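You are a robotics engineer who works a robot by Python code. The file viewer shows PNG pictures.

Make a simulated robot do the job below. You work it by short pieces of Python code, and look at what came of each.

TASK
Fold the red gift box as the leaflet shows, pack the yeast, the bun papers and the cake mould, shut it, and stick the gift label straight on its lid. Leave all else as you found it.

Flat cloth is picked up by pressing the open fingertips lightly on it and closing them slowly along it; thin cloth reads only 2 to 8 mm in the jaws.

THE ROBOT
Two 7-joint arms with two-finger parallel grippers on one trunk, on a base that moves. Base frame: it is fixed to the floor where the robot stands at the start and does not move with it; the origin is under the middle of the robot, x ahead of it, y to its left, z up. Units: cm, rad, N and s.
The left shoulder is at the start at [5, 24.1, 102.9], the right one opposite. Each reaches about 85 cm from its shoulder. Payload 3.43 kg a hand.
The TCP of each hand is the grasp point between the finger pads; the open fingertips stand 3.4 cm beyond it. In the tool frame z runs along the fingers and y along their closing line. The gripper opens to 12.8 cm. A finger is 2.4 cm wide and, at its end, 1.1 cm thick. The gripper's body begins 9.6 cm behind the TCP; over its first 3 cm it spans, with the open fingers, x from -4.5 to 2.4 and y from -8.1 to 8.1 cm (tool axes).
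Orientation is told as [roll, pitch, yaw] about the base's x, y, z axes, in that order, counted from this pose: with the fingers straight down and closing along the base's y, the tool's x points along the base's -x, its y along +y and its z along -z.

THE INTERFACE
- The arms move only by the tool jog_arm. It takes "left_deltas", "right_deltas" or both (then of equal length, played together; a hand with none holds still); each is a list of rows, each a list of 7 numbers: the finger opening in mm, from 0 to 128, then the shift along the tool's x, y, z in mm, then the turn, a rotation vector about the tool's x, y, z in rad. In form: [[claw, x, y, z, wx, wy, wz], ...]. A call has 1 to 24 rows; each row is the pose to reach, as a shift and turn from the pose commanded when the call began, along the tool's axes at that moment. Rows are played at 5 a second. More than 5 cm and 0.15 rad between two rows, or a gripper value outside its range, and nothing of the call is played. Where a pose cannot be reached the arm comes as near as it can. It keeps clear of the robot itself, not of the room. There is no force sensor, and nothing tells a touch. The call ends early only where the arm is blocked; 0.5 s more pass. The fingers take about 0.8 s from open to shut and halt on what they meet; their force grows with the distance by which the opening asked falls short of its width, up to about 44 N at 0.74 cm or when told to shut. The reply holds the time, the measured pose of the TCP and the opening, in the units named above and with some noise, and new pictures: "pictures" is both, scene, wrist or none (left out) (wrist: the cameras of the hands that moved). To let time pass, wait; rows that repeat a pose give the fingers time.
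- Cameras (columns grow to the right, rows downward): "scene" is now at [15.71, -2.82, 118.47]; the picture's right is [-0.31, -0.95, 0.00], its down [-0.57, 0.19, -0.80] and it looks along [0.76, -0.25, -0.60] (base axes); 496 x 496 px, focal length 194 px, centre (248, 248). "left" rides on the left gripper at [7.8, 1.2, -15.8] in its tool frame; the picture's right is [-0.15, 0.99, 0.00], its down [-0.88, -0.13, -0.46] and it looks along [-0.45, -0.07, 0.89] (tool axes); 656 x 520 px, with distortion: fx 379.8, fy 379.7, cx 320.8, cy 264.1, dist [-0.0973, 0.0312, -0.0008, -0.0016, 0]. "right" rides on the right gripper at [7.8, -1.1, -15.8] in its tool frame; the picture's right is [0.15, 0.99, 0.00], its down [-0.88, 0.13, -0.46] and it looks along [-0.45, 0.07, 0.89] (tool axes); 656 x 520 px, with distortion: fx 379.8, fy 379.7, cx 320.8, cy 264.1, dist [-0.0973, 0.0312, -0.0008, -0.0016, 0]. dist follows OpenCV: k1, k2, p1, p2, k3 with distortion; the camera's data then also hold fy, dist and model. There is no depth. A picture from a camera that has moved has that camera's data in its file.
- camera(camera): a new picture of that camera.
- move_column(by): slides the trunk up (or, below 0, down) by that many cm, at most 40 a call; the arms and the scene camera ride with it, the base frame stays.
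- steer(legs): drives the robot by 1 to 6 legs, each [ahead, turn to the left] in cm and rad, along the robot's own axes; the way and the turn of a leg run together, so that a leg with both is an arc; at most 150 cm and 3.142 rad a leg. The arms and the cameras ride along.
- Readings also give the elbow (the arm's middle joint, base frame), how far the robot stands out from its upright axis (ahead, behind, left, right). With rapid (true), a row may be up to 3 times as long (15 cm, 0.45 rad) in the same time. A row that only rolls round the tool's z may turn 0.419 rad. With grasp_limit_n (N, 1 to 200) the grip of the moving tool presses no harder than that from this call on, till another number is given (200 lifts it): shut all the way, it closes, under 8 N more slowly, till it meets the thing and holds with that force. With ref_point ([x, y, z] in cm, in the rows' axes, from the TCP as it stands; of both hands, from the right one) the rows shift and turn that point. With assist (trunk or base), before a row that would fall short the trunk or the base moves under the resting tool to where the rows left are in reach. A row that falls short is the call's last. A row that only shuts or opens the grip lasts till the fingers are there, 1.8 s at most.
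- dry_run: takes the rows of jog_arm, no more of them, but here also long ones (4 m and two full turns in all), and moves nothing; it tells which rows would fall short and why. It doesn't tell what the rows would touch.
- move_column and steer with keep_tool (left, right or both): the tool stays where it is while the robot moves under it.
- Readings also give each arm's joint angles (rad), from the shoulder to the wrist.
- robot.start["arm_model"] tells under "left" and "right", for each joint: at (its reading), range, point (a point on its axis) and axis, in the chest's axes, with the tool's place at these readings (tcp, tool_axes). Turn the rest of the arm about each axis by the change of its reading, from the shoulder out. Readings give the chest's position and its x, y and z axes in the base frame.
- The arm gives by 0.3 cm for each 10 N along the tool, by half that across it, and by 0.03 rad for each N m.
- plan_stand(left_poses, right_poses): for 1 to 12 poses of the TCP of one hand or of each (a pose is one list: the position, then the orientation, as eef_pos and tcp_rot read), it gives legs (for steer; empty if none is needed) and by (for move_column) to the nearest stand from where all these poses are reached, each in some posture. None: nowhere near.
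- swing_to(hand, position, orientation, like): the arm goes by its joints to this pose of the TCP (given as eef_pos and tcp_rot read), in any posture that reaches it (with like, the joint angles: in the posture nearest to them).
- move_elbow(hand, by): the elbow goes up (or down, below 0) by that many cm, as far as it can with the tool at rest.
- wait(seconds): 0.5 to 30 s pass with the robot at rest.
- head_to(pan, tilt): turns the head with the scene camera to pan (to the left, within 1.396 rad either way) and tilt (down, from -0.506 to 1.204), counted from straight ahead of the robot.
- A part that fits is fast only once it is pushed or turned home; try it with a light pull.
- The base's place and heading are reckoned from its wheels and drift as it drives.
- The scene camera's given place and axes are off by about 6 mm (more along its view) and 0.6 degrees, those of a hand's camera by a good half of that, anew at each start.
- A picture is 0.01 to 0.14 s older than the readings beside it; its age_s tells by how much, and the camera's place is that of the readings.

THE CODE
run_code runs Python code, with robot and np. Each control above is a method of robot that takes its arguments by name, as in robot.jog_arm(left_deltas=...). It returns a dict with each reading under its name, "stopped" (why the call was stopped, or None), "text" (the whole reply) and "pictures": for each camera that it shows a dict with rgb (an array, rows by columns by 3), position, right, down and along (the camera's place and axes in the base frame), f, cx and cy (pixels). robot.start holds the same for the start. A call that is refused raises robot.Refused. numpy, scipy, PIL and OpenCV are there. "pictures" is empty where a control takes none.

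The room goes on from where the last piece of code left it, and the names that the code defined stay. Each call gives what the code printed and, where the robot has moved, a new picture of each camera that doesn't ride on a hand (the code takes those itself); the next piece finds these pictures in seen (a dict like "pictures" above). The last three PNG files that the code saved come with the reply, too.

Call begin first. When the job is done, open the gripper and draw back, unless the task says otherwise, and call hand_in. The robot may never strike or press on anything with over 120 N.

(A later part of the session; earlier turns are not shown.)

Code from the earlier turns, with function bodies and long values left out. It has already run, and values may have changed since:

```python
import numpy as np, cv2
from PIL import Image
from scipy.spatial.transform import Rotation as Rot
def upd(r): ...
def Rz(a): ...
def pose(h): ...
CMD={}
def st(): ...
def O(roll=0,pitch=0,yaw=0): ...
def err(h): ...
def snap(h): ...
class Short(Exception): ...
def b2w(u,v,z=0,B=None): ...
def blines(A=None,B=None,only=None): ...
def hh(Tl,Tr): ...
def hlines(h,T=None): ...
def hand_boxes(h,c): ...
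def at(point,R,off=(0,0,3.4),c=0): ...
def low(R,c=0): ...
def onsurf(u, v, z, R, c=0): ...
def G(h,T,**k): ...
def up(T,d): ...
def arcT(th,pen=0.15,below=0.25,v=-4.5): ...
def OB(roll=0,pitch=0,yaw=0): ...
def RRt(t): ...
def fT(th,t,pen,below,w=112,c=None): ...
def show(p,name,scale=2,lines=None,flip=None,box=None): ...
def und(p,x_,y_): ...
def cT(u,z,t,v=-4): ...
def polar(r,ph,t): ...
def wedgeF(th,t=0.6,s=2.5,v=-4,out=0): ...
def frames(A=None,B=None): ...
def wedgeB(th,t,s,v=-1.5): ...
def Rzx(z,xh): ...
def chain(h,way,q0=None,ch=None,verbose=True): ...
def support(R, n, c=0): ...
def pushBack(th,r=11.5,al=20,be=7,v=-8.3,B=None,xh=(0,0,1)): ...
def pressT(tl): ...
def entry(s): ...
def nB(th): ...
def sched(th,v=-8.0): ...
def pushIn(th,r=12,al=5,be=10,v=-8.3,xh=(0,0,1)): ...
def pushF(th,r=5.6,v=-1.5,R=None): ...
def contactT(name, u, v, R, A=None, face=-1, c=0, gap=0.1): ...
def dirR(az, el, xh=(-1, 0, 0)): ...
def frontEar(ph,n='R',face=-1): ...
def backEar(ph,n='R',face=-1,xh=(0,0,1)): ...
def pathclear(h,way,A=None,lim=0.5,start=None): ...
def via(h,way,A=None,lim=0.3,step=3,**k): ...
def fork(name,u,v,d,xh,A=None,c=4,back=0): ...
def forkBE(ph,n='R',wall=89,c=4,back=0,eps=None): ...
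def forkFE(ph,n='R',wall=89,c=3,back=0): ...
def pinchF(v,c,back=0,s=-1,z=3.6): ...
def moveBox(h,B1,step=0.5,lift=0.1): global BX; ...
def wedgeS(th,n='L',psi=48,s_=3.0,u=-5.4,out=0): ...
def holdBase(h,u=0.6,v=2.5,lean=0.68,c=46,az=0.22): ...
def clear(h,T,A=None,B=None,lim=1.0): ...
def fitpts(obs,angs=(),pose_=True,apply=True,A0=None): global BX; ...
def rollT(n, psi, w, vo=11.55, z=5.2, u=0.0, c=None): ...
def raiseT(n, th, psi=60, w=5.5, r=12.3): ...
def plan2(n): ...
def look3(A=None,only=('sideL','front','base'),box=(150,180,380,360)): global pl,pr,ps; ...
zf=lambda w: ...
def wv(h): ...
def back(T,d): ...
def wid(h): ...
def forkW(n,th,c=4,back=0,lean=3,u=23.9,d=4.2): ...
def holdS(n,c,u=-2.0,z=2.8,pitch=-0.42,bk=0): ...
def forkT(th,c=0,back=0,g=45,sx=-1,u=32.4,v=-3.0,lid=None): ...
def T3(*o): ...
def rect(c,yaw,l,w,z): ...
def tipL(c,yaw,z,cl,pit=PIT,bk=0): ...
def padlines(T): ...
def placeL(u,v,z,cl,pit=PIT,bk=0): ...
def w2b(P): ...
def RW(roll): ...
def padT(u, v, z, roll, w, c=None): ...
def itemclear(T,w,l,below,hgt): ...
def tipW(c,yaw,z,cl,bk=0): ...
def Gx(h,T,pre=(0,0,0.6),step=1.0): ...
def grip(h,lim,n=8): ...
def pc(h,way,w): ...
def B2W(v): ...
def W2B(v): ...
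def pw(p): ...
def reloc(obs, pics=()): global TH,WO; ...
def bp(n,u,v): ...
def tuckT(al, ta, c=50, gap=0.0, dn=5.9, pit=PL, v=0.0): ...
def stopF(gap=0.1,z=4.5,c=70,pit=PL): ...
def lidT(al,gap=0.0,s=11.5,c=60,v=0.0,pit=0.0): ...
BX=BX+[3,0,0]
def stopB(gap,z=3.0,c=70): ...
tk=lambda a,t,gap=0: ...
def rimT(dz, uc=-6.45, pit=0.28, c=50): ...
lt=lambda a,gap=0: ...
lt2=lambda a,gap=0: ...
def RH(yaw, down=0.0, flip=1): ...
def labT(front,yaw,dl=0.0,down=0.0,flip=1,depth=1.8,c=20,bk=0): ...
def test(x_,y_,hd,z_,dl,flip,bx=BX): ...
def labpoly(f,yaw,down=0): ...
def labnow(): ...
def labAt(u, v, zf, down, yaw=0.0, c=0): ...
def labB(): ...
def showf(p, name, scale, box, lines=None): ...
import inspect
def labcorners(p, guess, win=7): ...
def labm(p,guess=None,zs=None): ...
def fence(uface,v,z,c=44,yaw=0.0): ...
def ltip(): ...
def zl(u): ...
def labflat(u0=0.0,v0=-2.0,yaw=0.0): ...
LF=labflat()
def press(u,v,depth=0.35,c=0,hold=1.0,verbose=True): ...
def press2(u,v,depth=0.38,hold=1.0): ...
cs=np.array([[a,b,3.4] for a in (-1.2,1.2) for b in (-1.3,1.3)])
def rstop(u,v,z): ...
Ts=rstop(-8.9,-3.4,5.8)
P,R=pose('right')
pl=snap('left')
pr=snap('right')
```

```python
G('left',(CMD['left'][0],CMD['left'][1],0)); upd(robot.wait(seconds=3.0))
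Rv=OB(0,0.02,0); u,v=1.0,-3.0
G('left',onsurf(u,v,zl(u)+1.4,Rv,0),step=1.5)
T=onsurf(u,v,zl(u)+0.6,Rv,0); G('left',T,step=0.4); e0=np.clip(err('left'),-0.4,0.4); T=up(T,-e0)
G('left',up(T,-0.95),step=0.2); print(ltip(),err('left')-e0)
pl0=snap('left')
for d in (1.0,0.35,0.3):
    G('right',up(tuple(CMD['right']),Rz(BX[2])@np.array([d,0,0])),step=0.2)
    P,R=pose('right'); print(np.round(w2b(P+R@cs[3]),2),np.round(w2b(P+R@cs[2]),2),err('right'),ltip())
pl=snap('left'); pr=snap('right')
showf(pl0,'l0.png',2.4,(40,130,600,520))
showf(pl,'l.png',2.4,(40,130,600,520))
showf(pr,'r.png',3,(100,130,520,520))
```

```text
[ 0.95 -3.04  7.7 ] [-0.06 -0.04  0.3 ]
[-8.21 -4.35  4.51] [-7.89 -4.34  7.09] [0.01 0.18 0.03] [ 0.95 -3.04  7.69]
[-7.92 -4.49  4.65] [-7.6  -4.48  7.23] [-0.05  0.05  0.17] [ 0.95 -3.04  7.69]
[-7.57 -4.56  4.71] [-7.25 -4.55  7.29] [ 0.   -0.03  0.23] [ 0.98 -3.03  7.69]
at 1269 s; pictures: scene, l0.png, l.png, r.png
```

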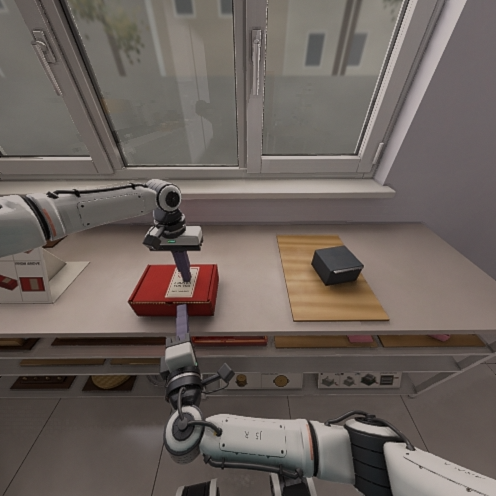

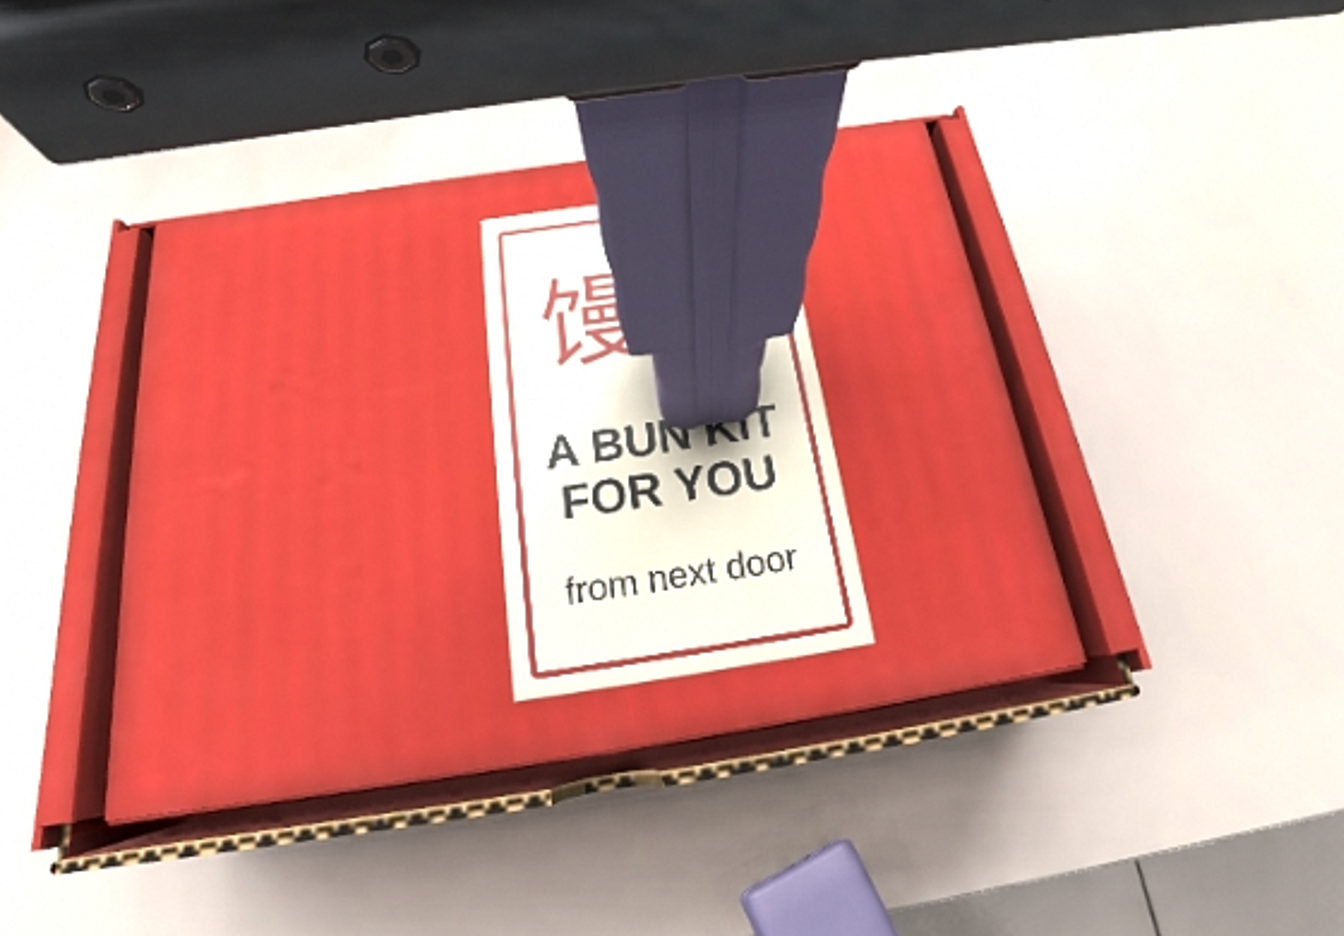

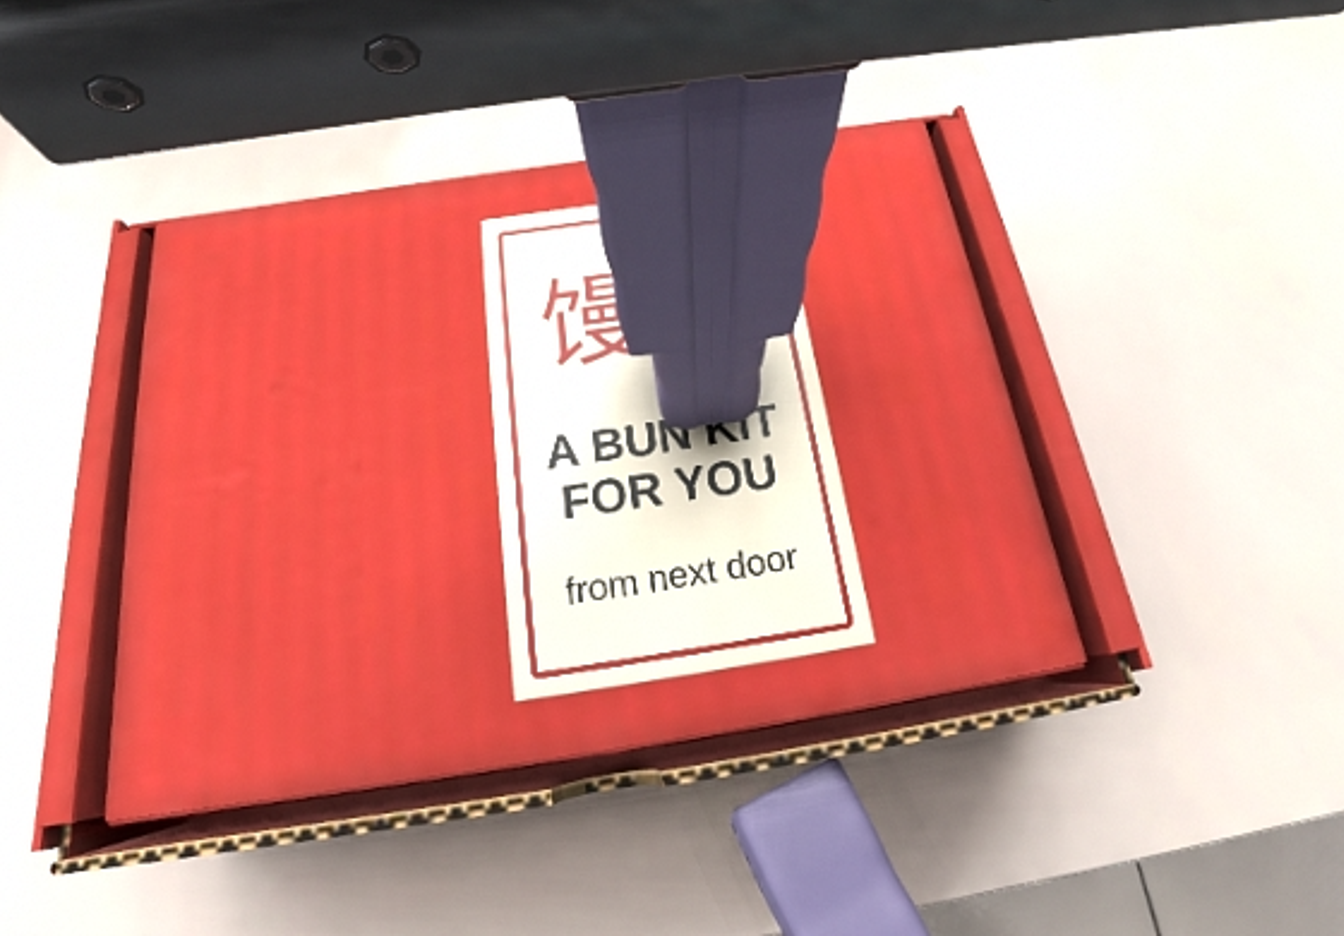

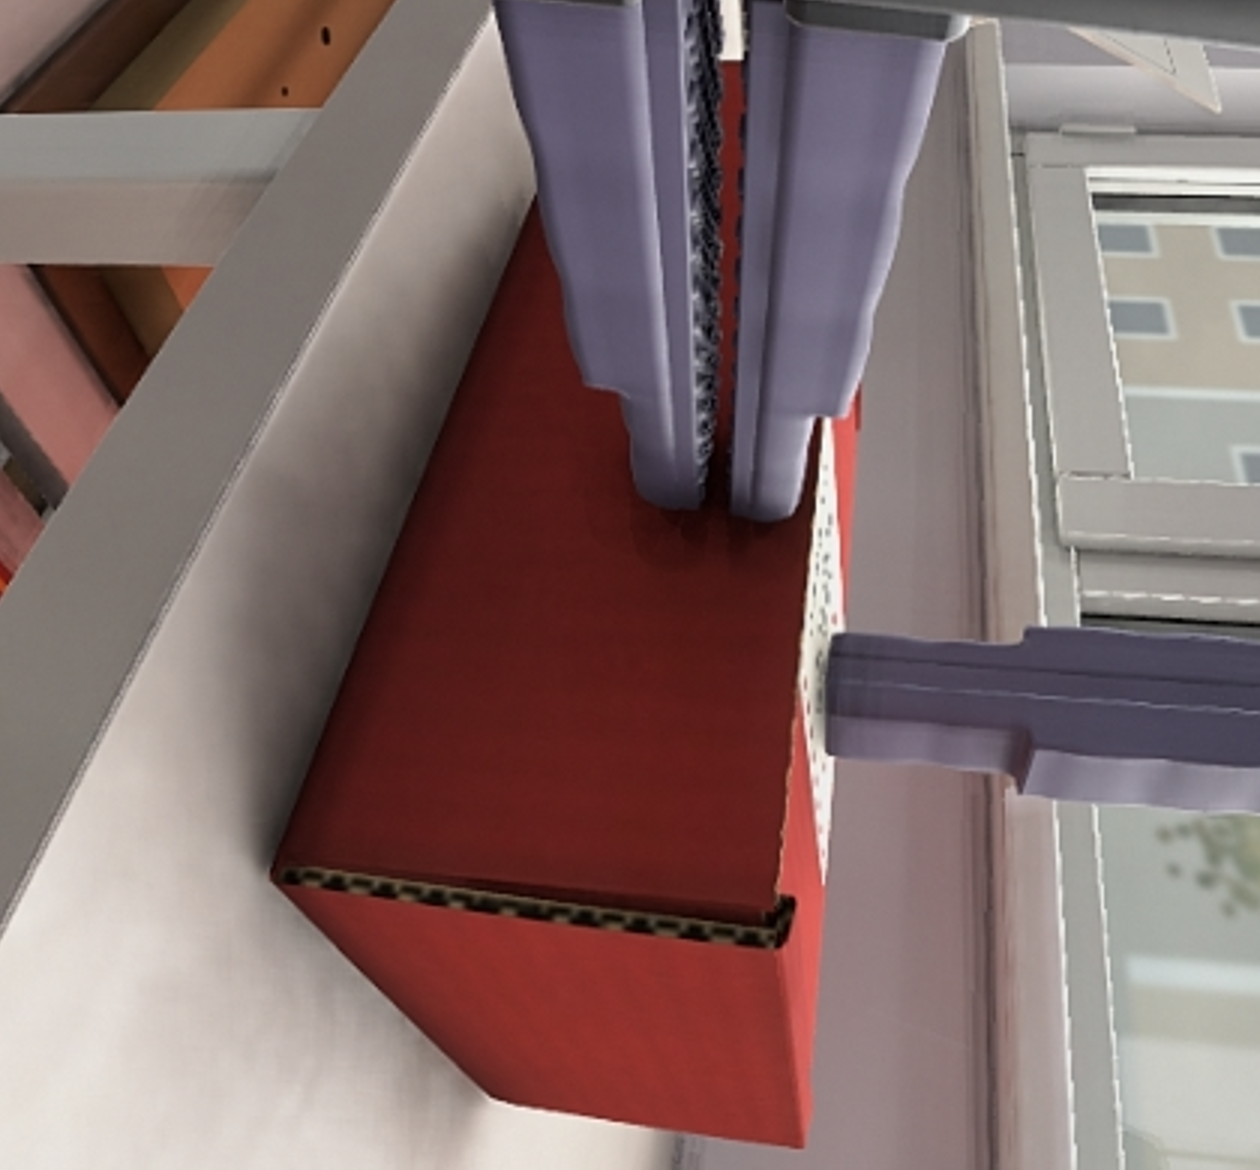

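```python
for d in (0.2,0.15):
    G('right',up(tuple(CMD['right']),Rz(BX[2])@np.array([d,0,-0.1])),step=0.1)
    P,R=pose('right'); print(np.round(w2b(P+R@cs[2]),2),err('right'),ltip())
pl=snap('left'); pr=snap('right')
showf(pl,'l.png',2.4,(40,130,600,520))
showf(pr,'r.png',3,(100,130,520,520))
```

```text
[-7.13 -4.4   7.08] [-0.08  0.13  0.11] [ 0.99 -3.03  7.69]
[-7.02 -4.47  7.01] [-0.11  0.06  0.14] [ 1.   -3.03  7.69]
at 1271 s; pictures: scene, l.png, r.png
```

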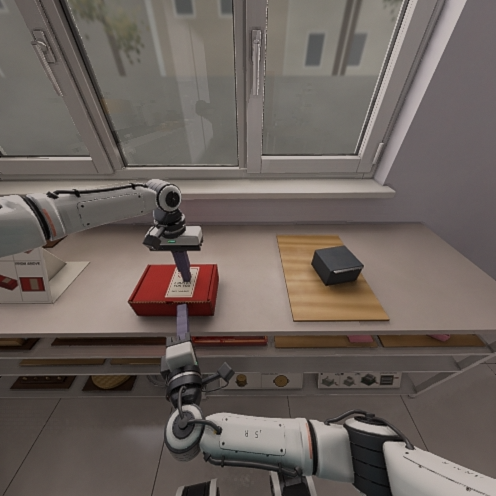

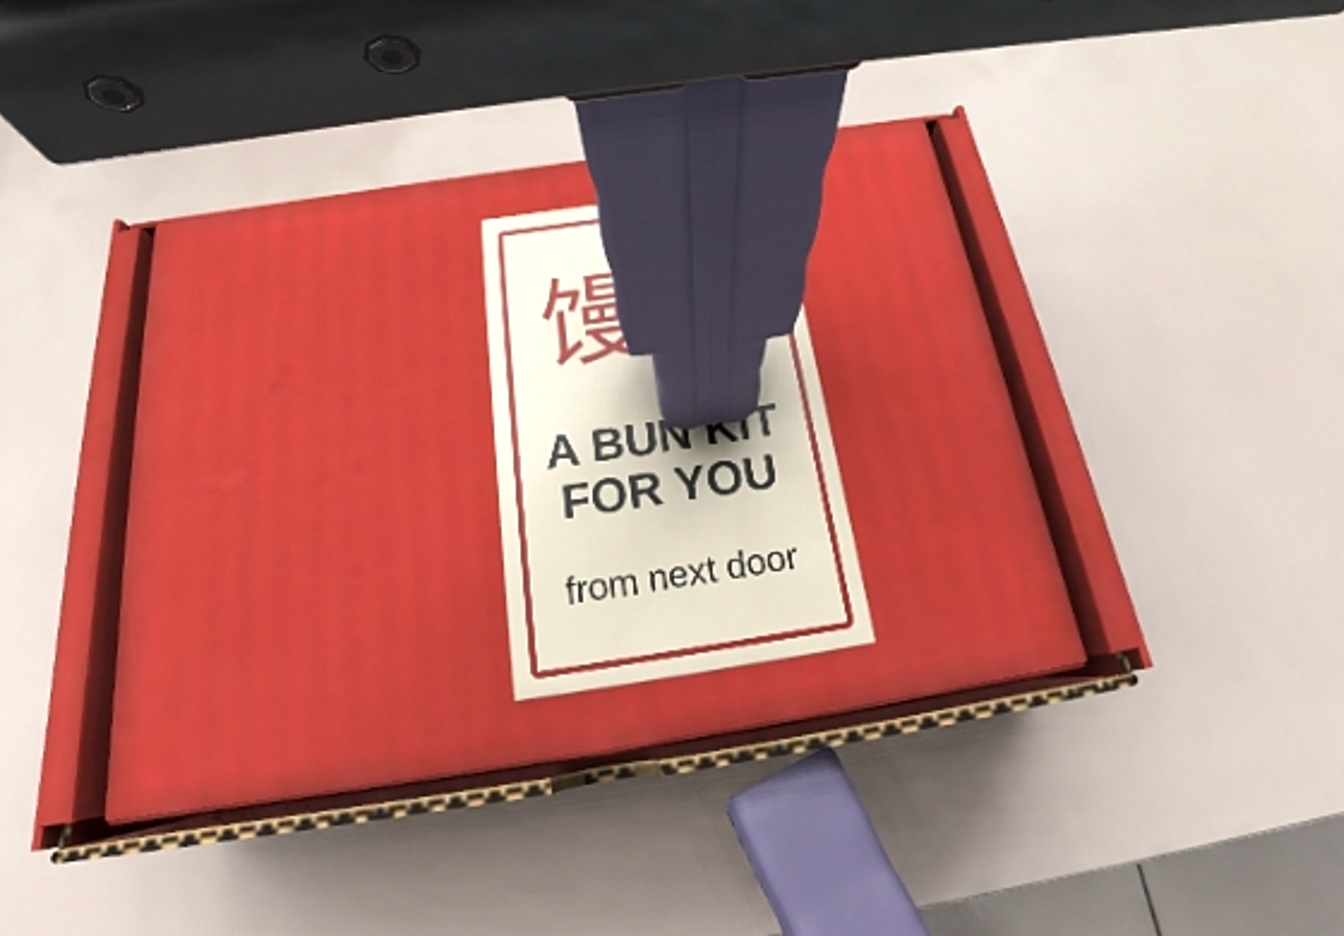

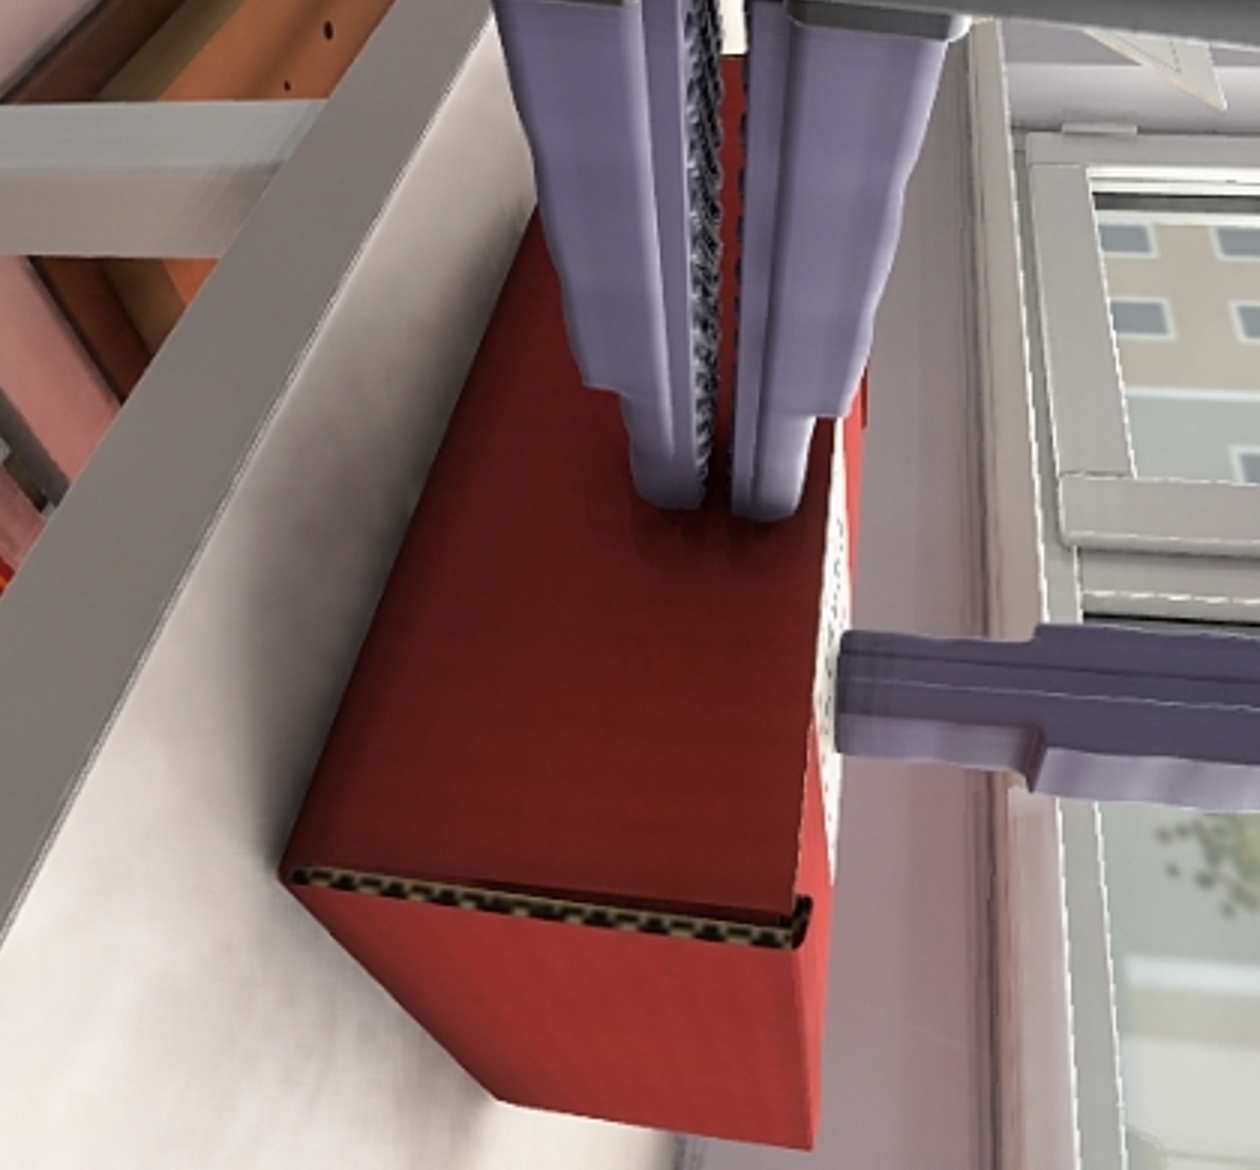

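```python
G('left',up(tuple(CMD['left']),0.12),step=0.1); print(ltip(),err('left')-e0)
for d in (0.35,0.35):
    G('left',up(tuple(CMD['left']),Rz(BX[2])@np.array([-d,0,-0.01])),step=0.1); print(ltip(),err('left')-e0,err('right'))
pl=snap('left'); pr=snap('right')
showf(pl,'l.png',2.4,(40,130,600,520))
showf(pr,'r.png',3,(100,130,520,520))
```

```text
[ 1.01 -3.02  7.69] [-0.01 -0.02  0.17]
[ 0.72 -2.98  7.63] [0.03 0.03 0.12] [-0.06  0.05  0.1 ]
[ 0.43 -2.92  7.65] [0.09 0.09 0.15] [-0.15 -0.11 -0.06]
at 1275 s; pictures: scene, l.png, r.png
```

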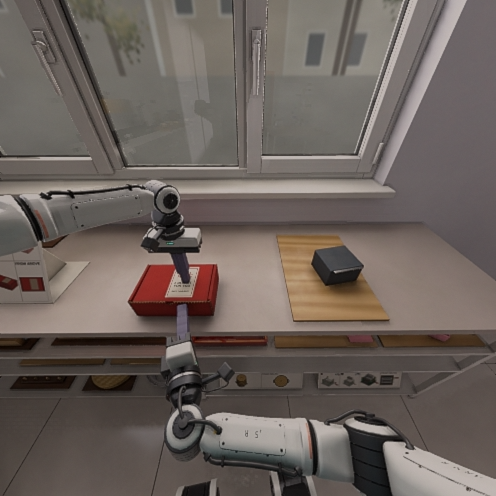

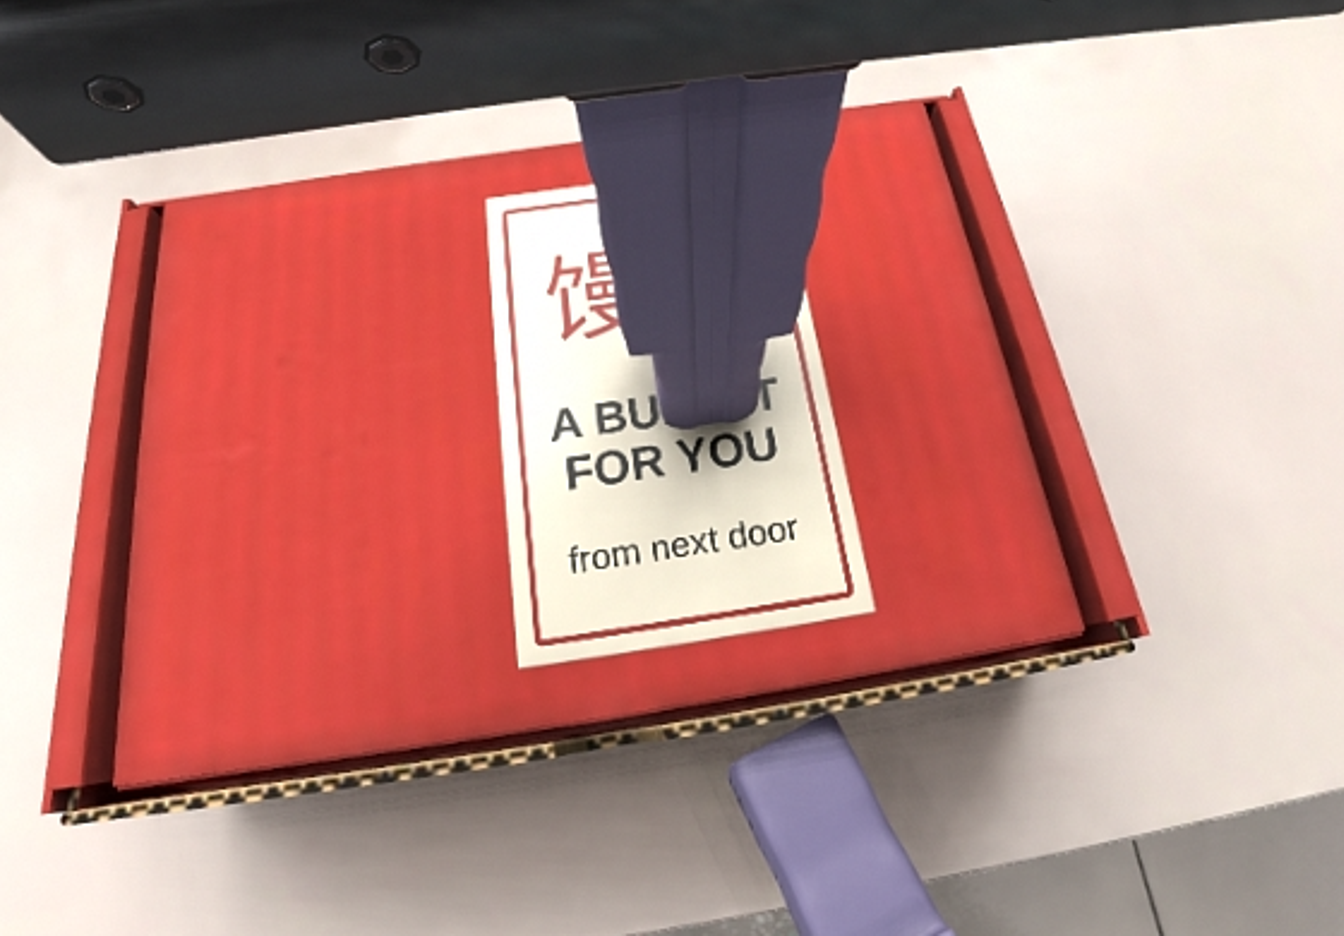

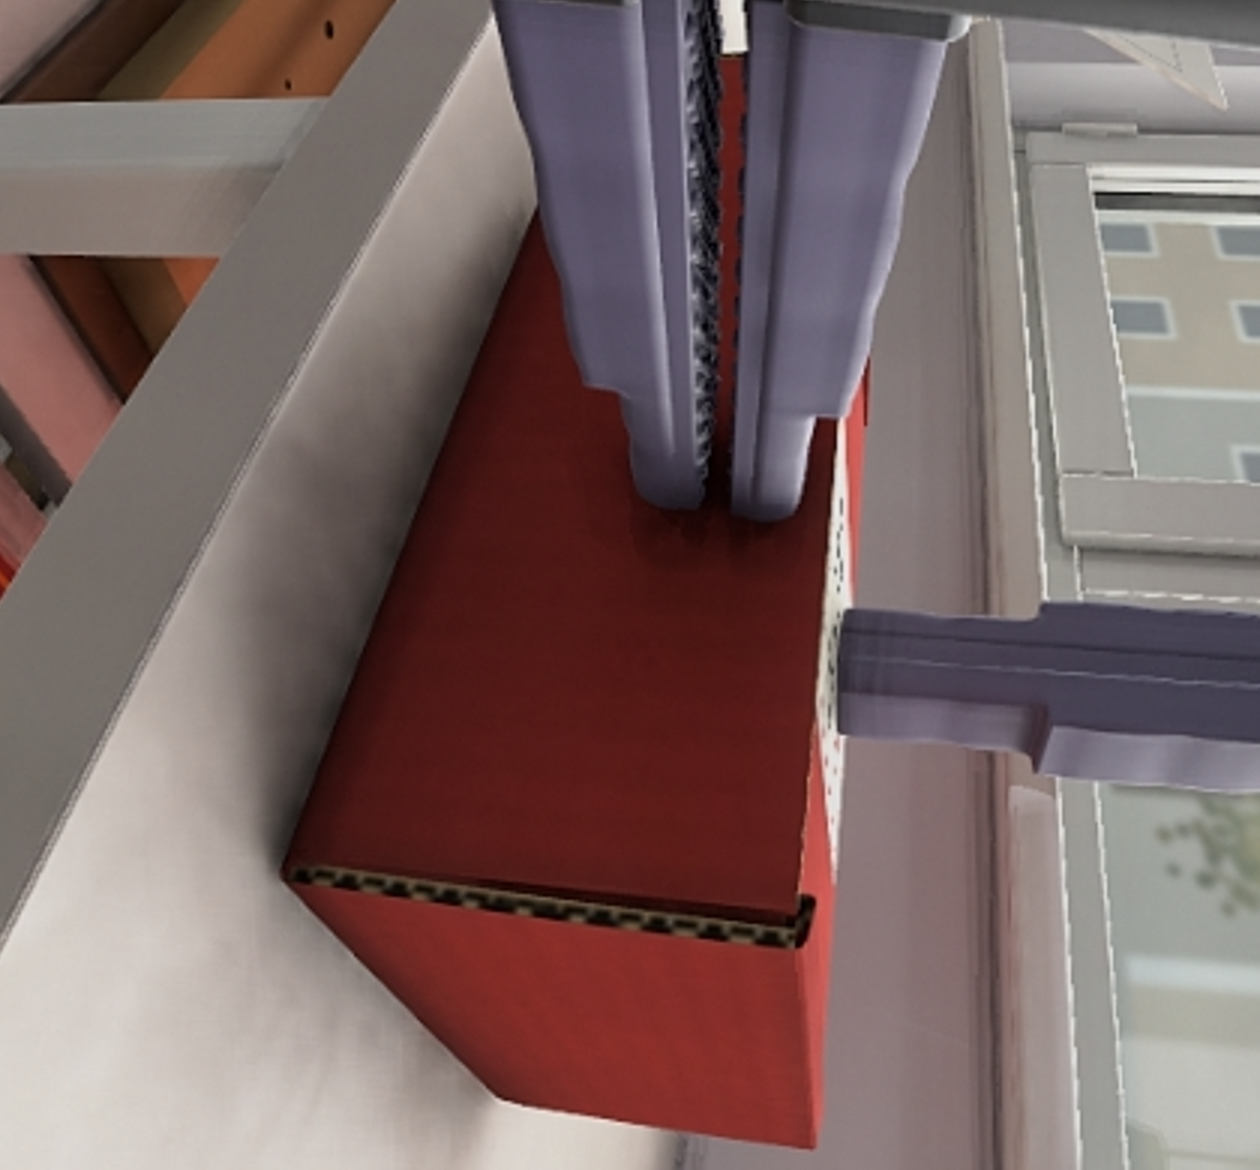

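```python
G('left',up(tuple(CMD['left']),(0.09,0.05,-0.18)),step=0.1); upd(robot.wait(seconds=1.0)); print(ltip(),err('left')-e0)
G('right',up(tuple(CMD['right']),Rz(BX[2])@np.array([-1.0,0,0])),step=0.2)
G('right',up(tuple(CMD['right']),Rz(BX[2])@np.array([-2.5,-0.7,0.8])),step=0.8)
G('left',up(tuple(CMD['left']),1.0),step=0.3)
G('left',up(tuple(CMD['left']),4.0),step=1.0)
G('left',(np.array([68.0,31.5,99.0]),O(0,-0.05,0),128),step=2.0); upd(robot.wait(seconds=3))
pl=snap('left'); pr=snap('right')
P4=labm(pl,LF)
showf(pl,'l.png',3.2,(130,190,530,470))
showf(pr,'r.png',3,(100,130,520,520))
```

```text
[ 0.41 -2.91  7.64] [-0.02  0.05  0.32]
corners [[-5.47, 1.76], [6.0, 1.86], [6.05, -5.82], [-5.42, -5.86]] centre [ 0.29 -2.02  7.7 ] yaw long 0.35 yaw short 0.37 size [11.47  7.65]
at 1288 s; pictures: scene, l.png, r.png
```

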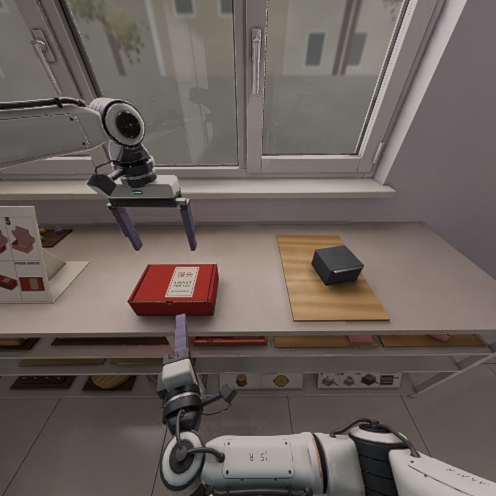

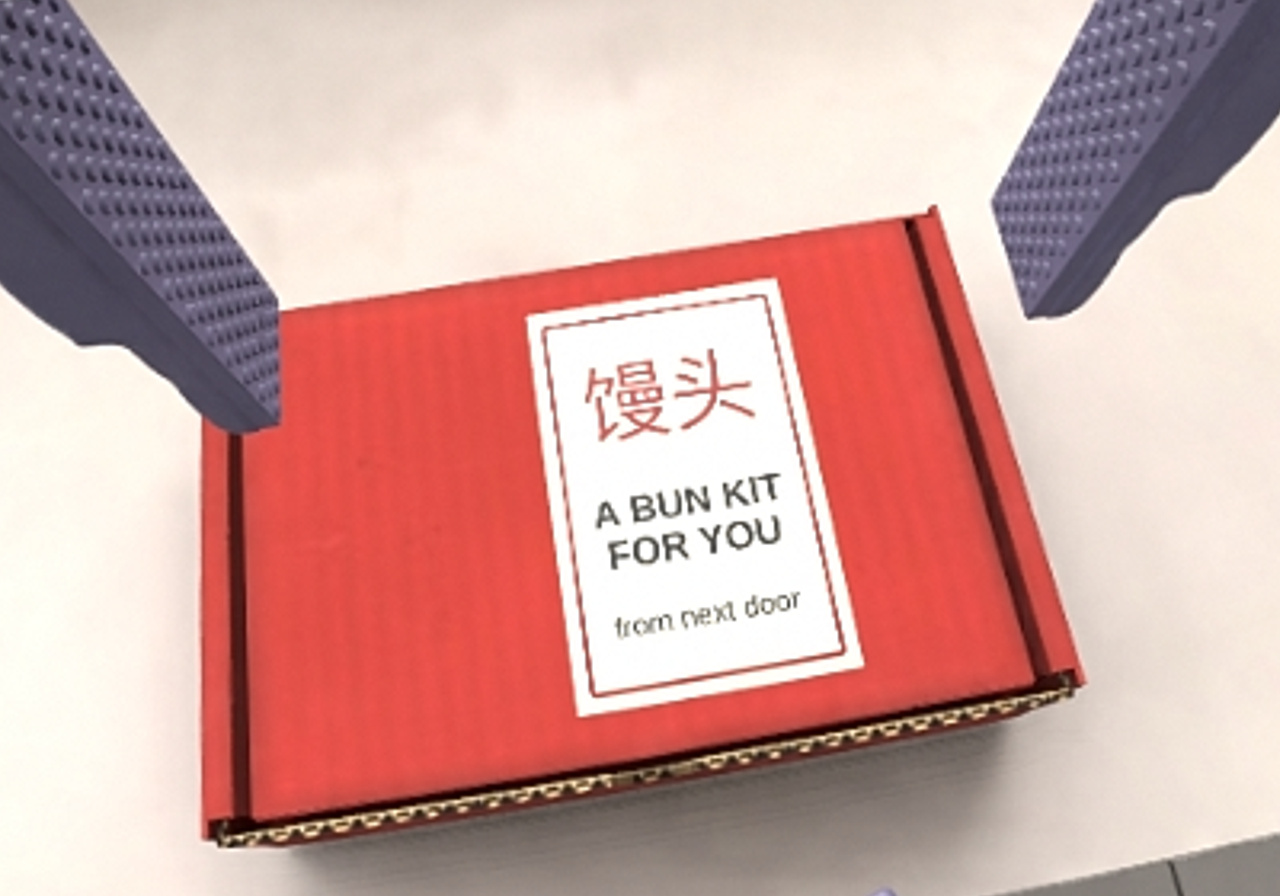

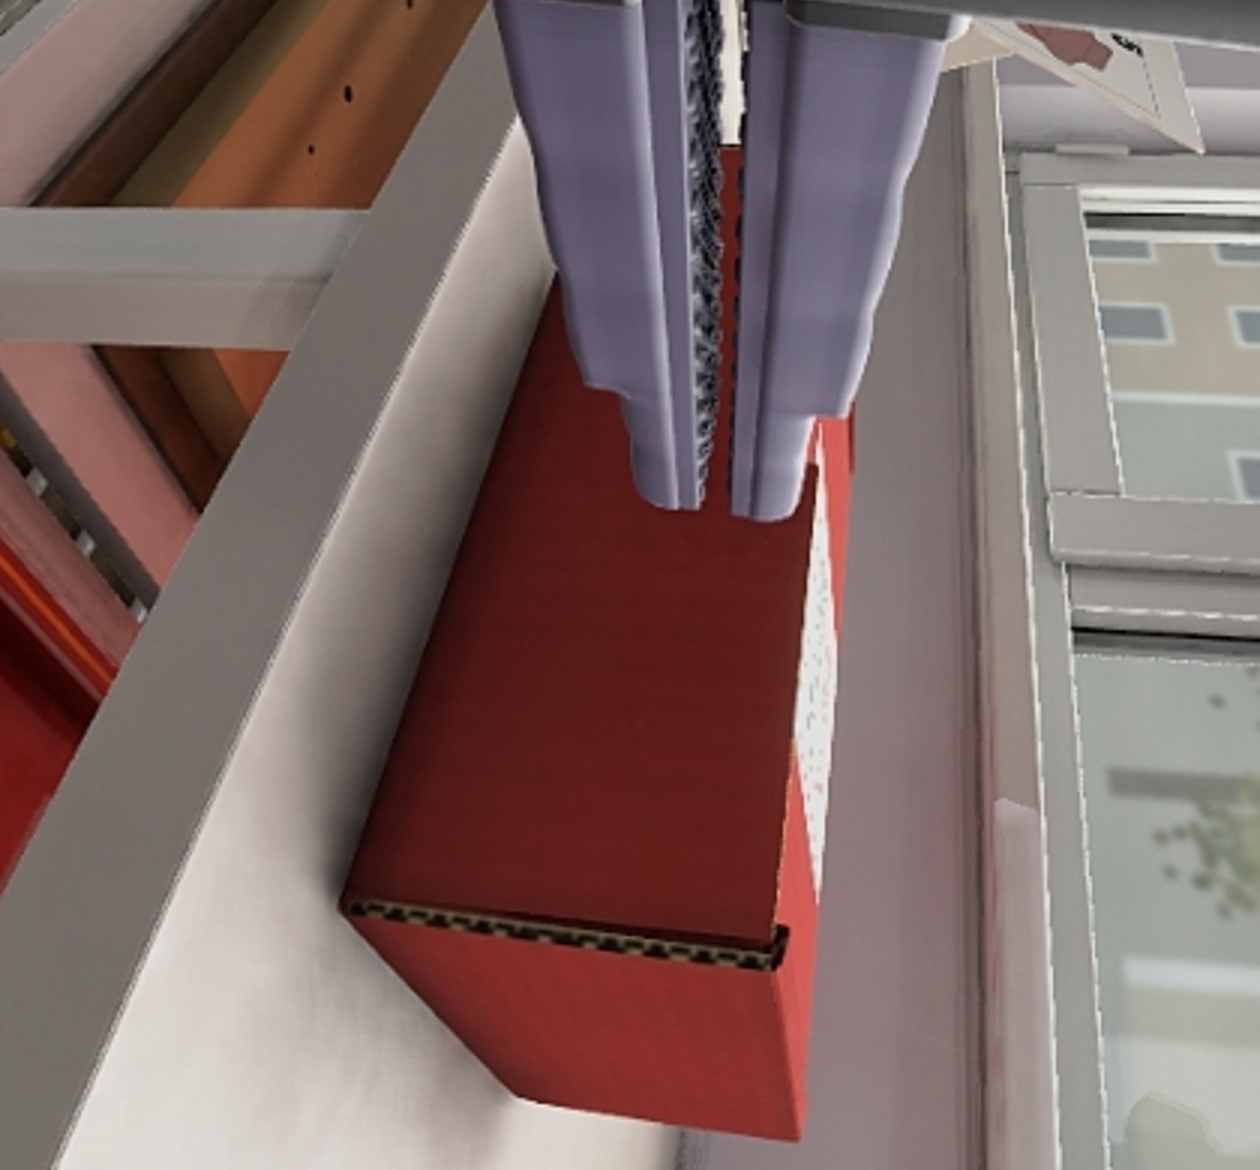

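```python
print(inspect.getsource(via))
Tl=(np.array([58.0,46.0,104.0]),O(0,-0.3,0),128)
Tr0=up(tuple(CMD['right']),(-1.5,-2.0,8.0))
Tr1=(Tr0[0]+np.array([0,-16.0,6.0]),Tr0[1],4)
via('left',[Tl]); via('right',[Tr0,Tr1])
G('right',(CMD['right'][0],CMD['right'][1],128)); upd(robot.wait(seconds=3)); st()
```

```text
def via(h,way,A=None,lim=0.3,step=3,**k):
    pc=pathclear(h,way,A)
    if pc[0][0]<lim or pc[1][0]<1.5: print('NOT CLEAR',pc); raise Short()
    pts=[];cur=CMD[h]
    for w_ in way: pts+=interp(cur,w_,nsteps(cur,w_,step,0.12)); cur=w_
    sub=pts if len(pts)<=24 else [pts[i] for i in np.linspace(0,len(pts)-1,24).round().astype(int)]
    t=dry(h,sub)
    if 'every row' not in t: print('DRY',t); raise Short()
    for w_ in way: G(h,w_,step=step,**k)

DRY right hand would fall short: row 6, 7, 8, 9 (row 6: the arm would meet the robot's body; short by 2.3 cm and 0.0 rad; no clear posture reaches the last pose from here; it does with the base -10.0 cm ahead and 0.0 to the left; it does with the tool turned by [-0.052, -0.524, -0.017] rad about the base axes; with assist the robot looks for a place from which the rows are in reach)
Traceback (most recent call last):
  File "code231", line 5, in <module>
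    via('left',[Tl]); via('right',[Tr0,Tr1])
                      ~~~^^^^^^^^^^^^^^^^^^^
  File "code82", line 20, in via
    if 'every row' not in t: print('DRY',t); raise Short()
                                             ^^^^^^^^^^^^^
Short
at 1290 s; pictures: scene
```

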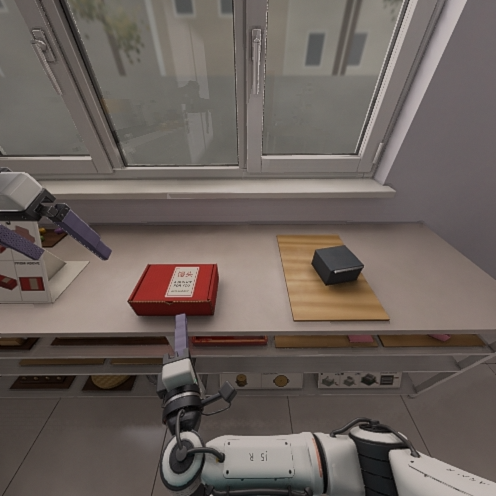

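```python
Rr=CMD['right'][1]
Tr0=up(tuple(CMD['right']),(0.5,0.0,12.0))
ok=False
for tgt,rv in [((60,12,98),(0,0.4,0)),((62,10,98),(0,0.3,-0.15)),((62,14,97),(0,0.5,0)),((64,12,98),(0,0,0))]:
    Tr1=(np.array(tgt,float),Rot.from_rotvec(rv).as_matrix()@Rr,4)
    try:
        via('right',[Tr0,Tr1]); ok=True; break
    except Short:
        print('no',tgt)
        if np.linalg.norm(CMD['right'][0]-(Tr0[0]-np.array([0.5,0,12])))>1: break
st()
```

```text
Traceback (most recent call last):
  File "code232", line 7, in <module>
    via('right',[Tr0,Tr1]); ok=True; break
    ~~~^^^^^^^^^^^^^^^^^^^
  File "code82", line 21, in via
    for w_ in way: G(h,w_,step=step,**k)
                   ~^^^^^^^^^^^^^^^^^^^^
  File "code30", line 12, in G
    def G(h,T,**k): return go(h,T[0],T[1],T[2],**k)
                           ~~^^^^^^^^^^^^^^^^^^^^^^
  File "code5", line 69, in go
    b=tgt(h,p,R,c,d); w=interp(CMD[h],b,nsteps(CMD[h],b,step,rstep))
TypeError: 'tuple' object is not callable
at 1290 s; pictures: scene
```

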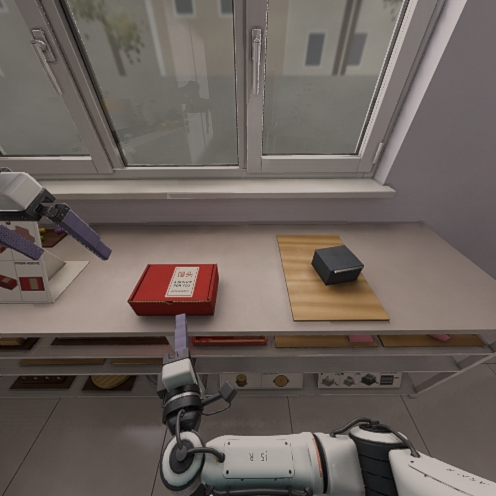

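```python
def tgt(h,p=None,R=None,c=None,d=None):
    P=np.array(CMD[h][0] if p is None else p,float)
    if d is not None: P=P+np.array(d,float)
    return [P,CMD[h][1] if R is None else R,CMD[h][2] if c is None else c]
print(Tr0[0],Tr1[0])
via('right',[Tr0,Tr1])
G('right',(CMD['right'][0],CMD['right'][1],128)); upd(robot.wait(seconds=3)); st()
```

```text
[55.12 27.18 92.81] [60. 12. 98.]
left p [ 58.2   45.92 104.01] err [ 0.2  -0.08  0.01] rerr [-0.001, -0.0, 0.003] w 12.81 elb [ 26.02  61.44 121.21] q [ 2.11  1.04 -1.8   1.81  1.72 -1.49  0.61]
right p [59.89 12.03 97.82] err [-0.11  0.03 -0.18] rerr [0.002, 0.001, 0.0] w 12.75 elb [ 36.9  -13.16  84.95] q [ 0.43  0.08 -0.77  2.4  -0.24 -1.75 -0.87]
chest [ 13.92   8.86 112.55] t 1297.4
at 1297 s; pictures: scene
```

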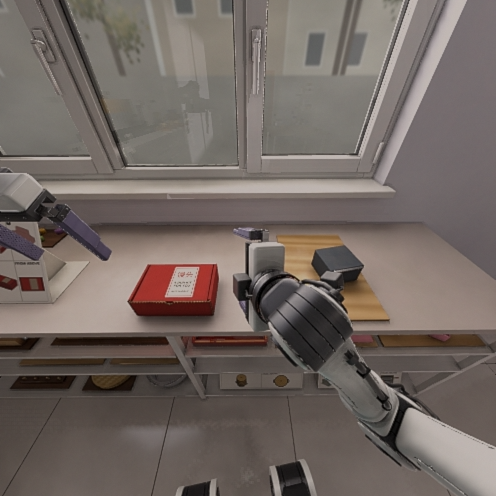

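```python
upd(robot.wait(seconds=20))
ps=snap('scene'); show(ps,'s.png',7,box=(110,240,240,335))
Image.fromarray(robot.start['pictures']['scene']['rgb']).resize((992,992),Image.BICUBIC).save('start.png')
r=robot.head_to(pan=0.45,tilt=0.65)
Image.fromarray(r['pictures']['scene']['rgb']).resize((992,992),Image.BICUBIC).save('now.png')
```

```text
at 1319 s; pictures: scene, s.png, start.png, now.png
```

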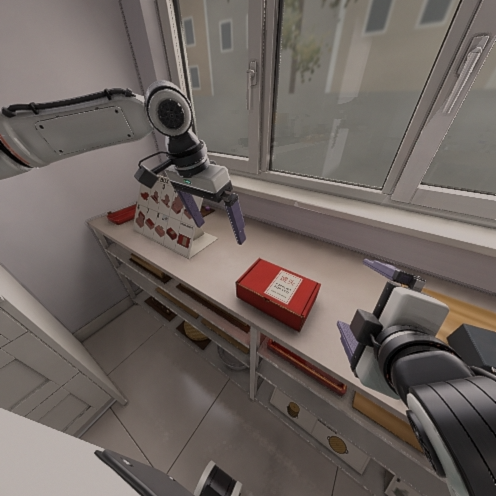

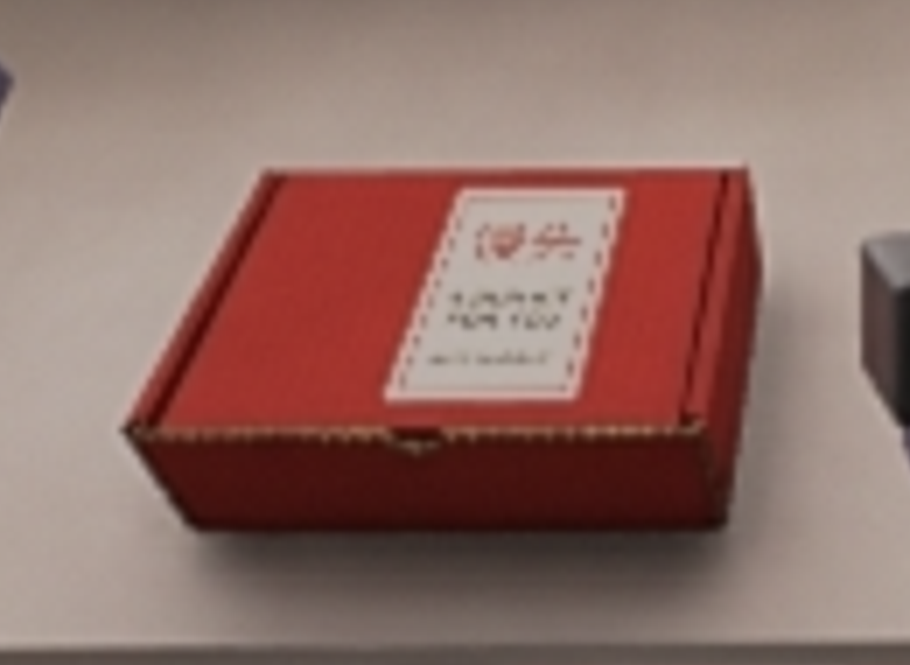

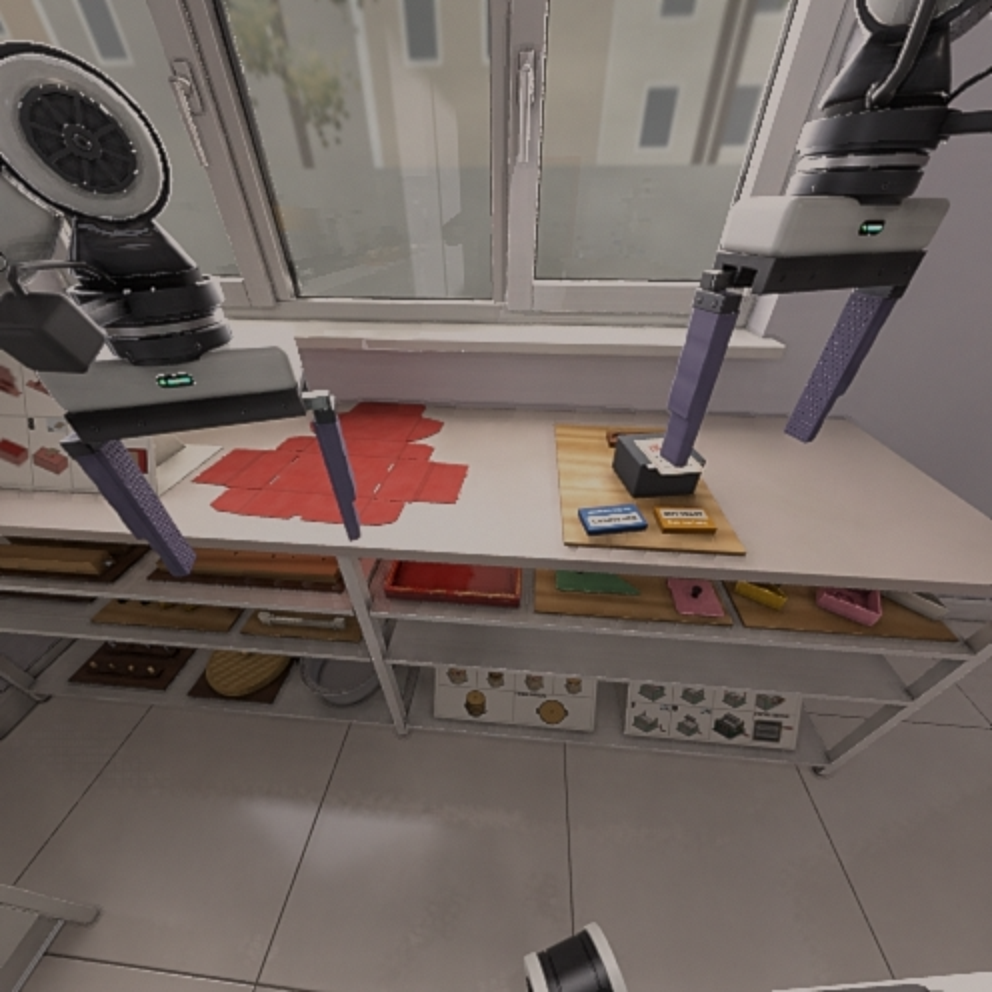

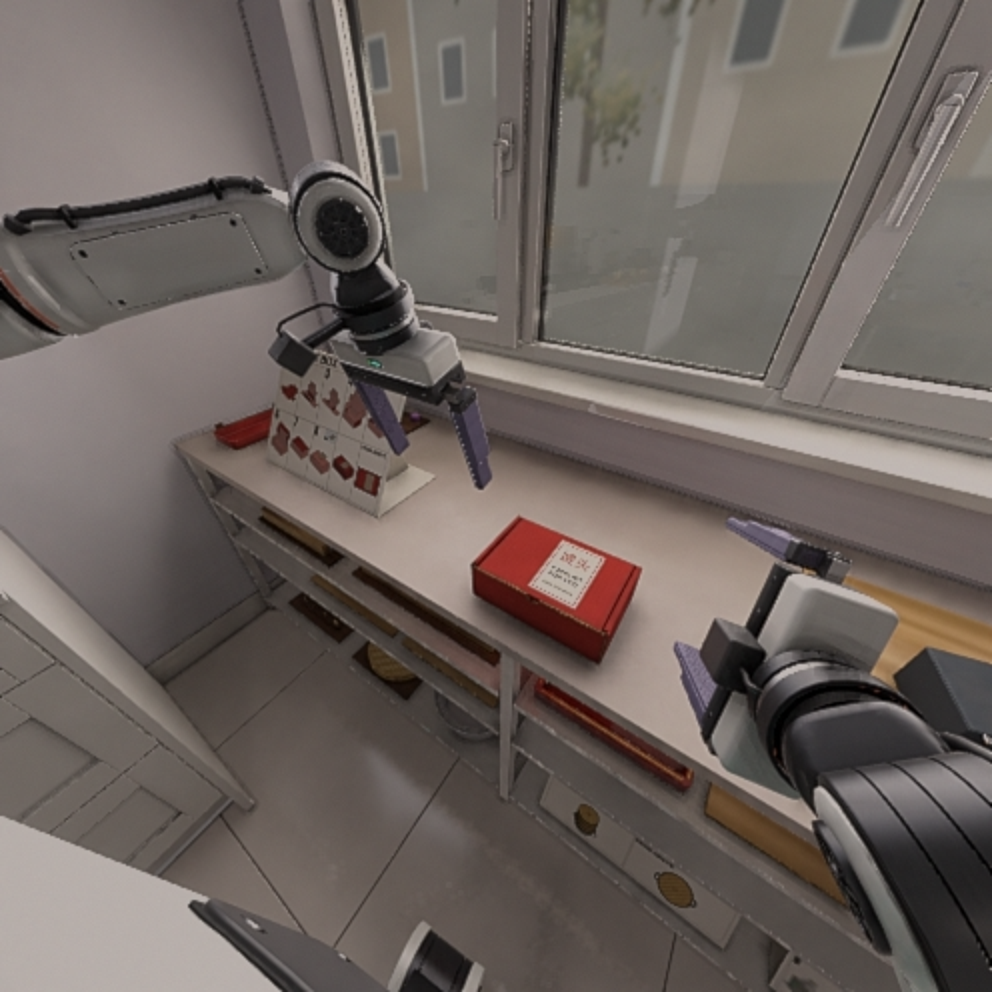

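Request:
hand_in()

```text
Handed in.
```

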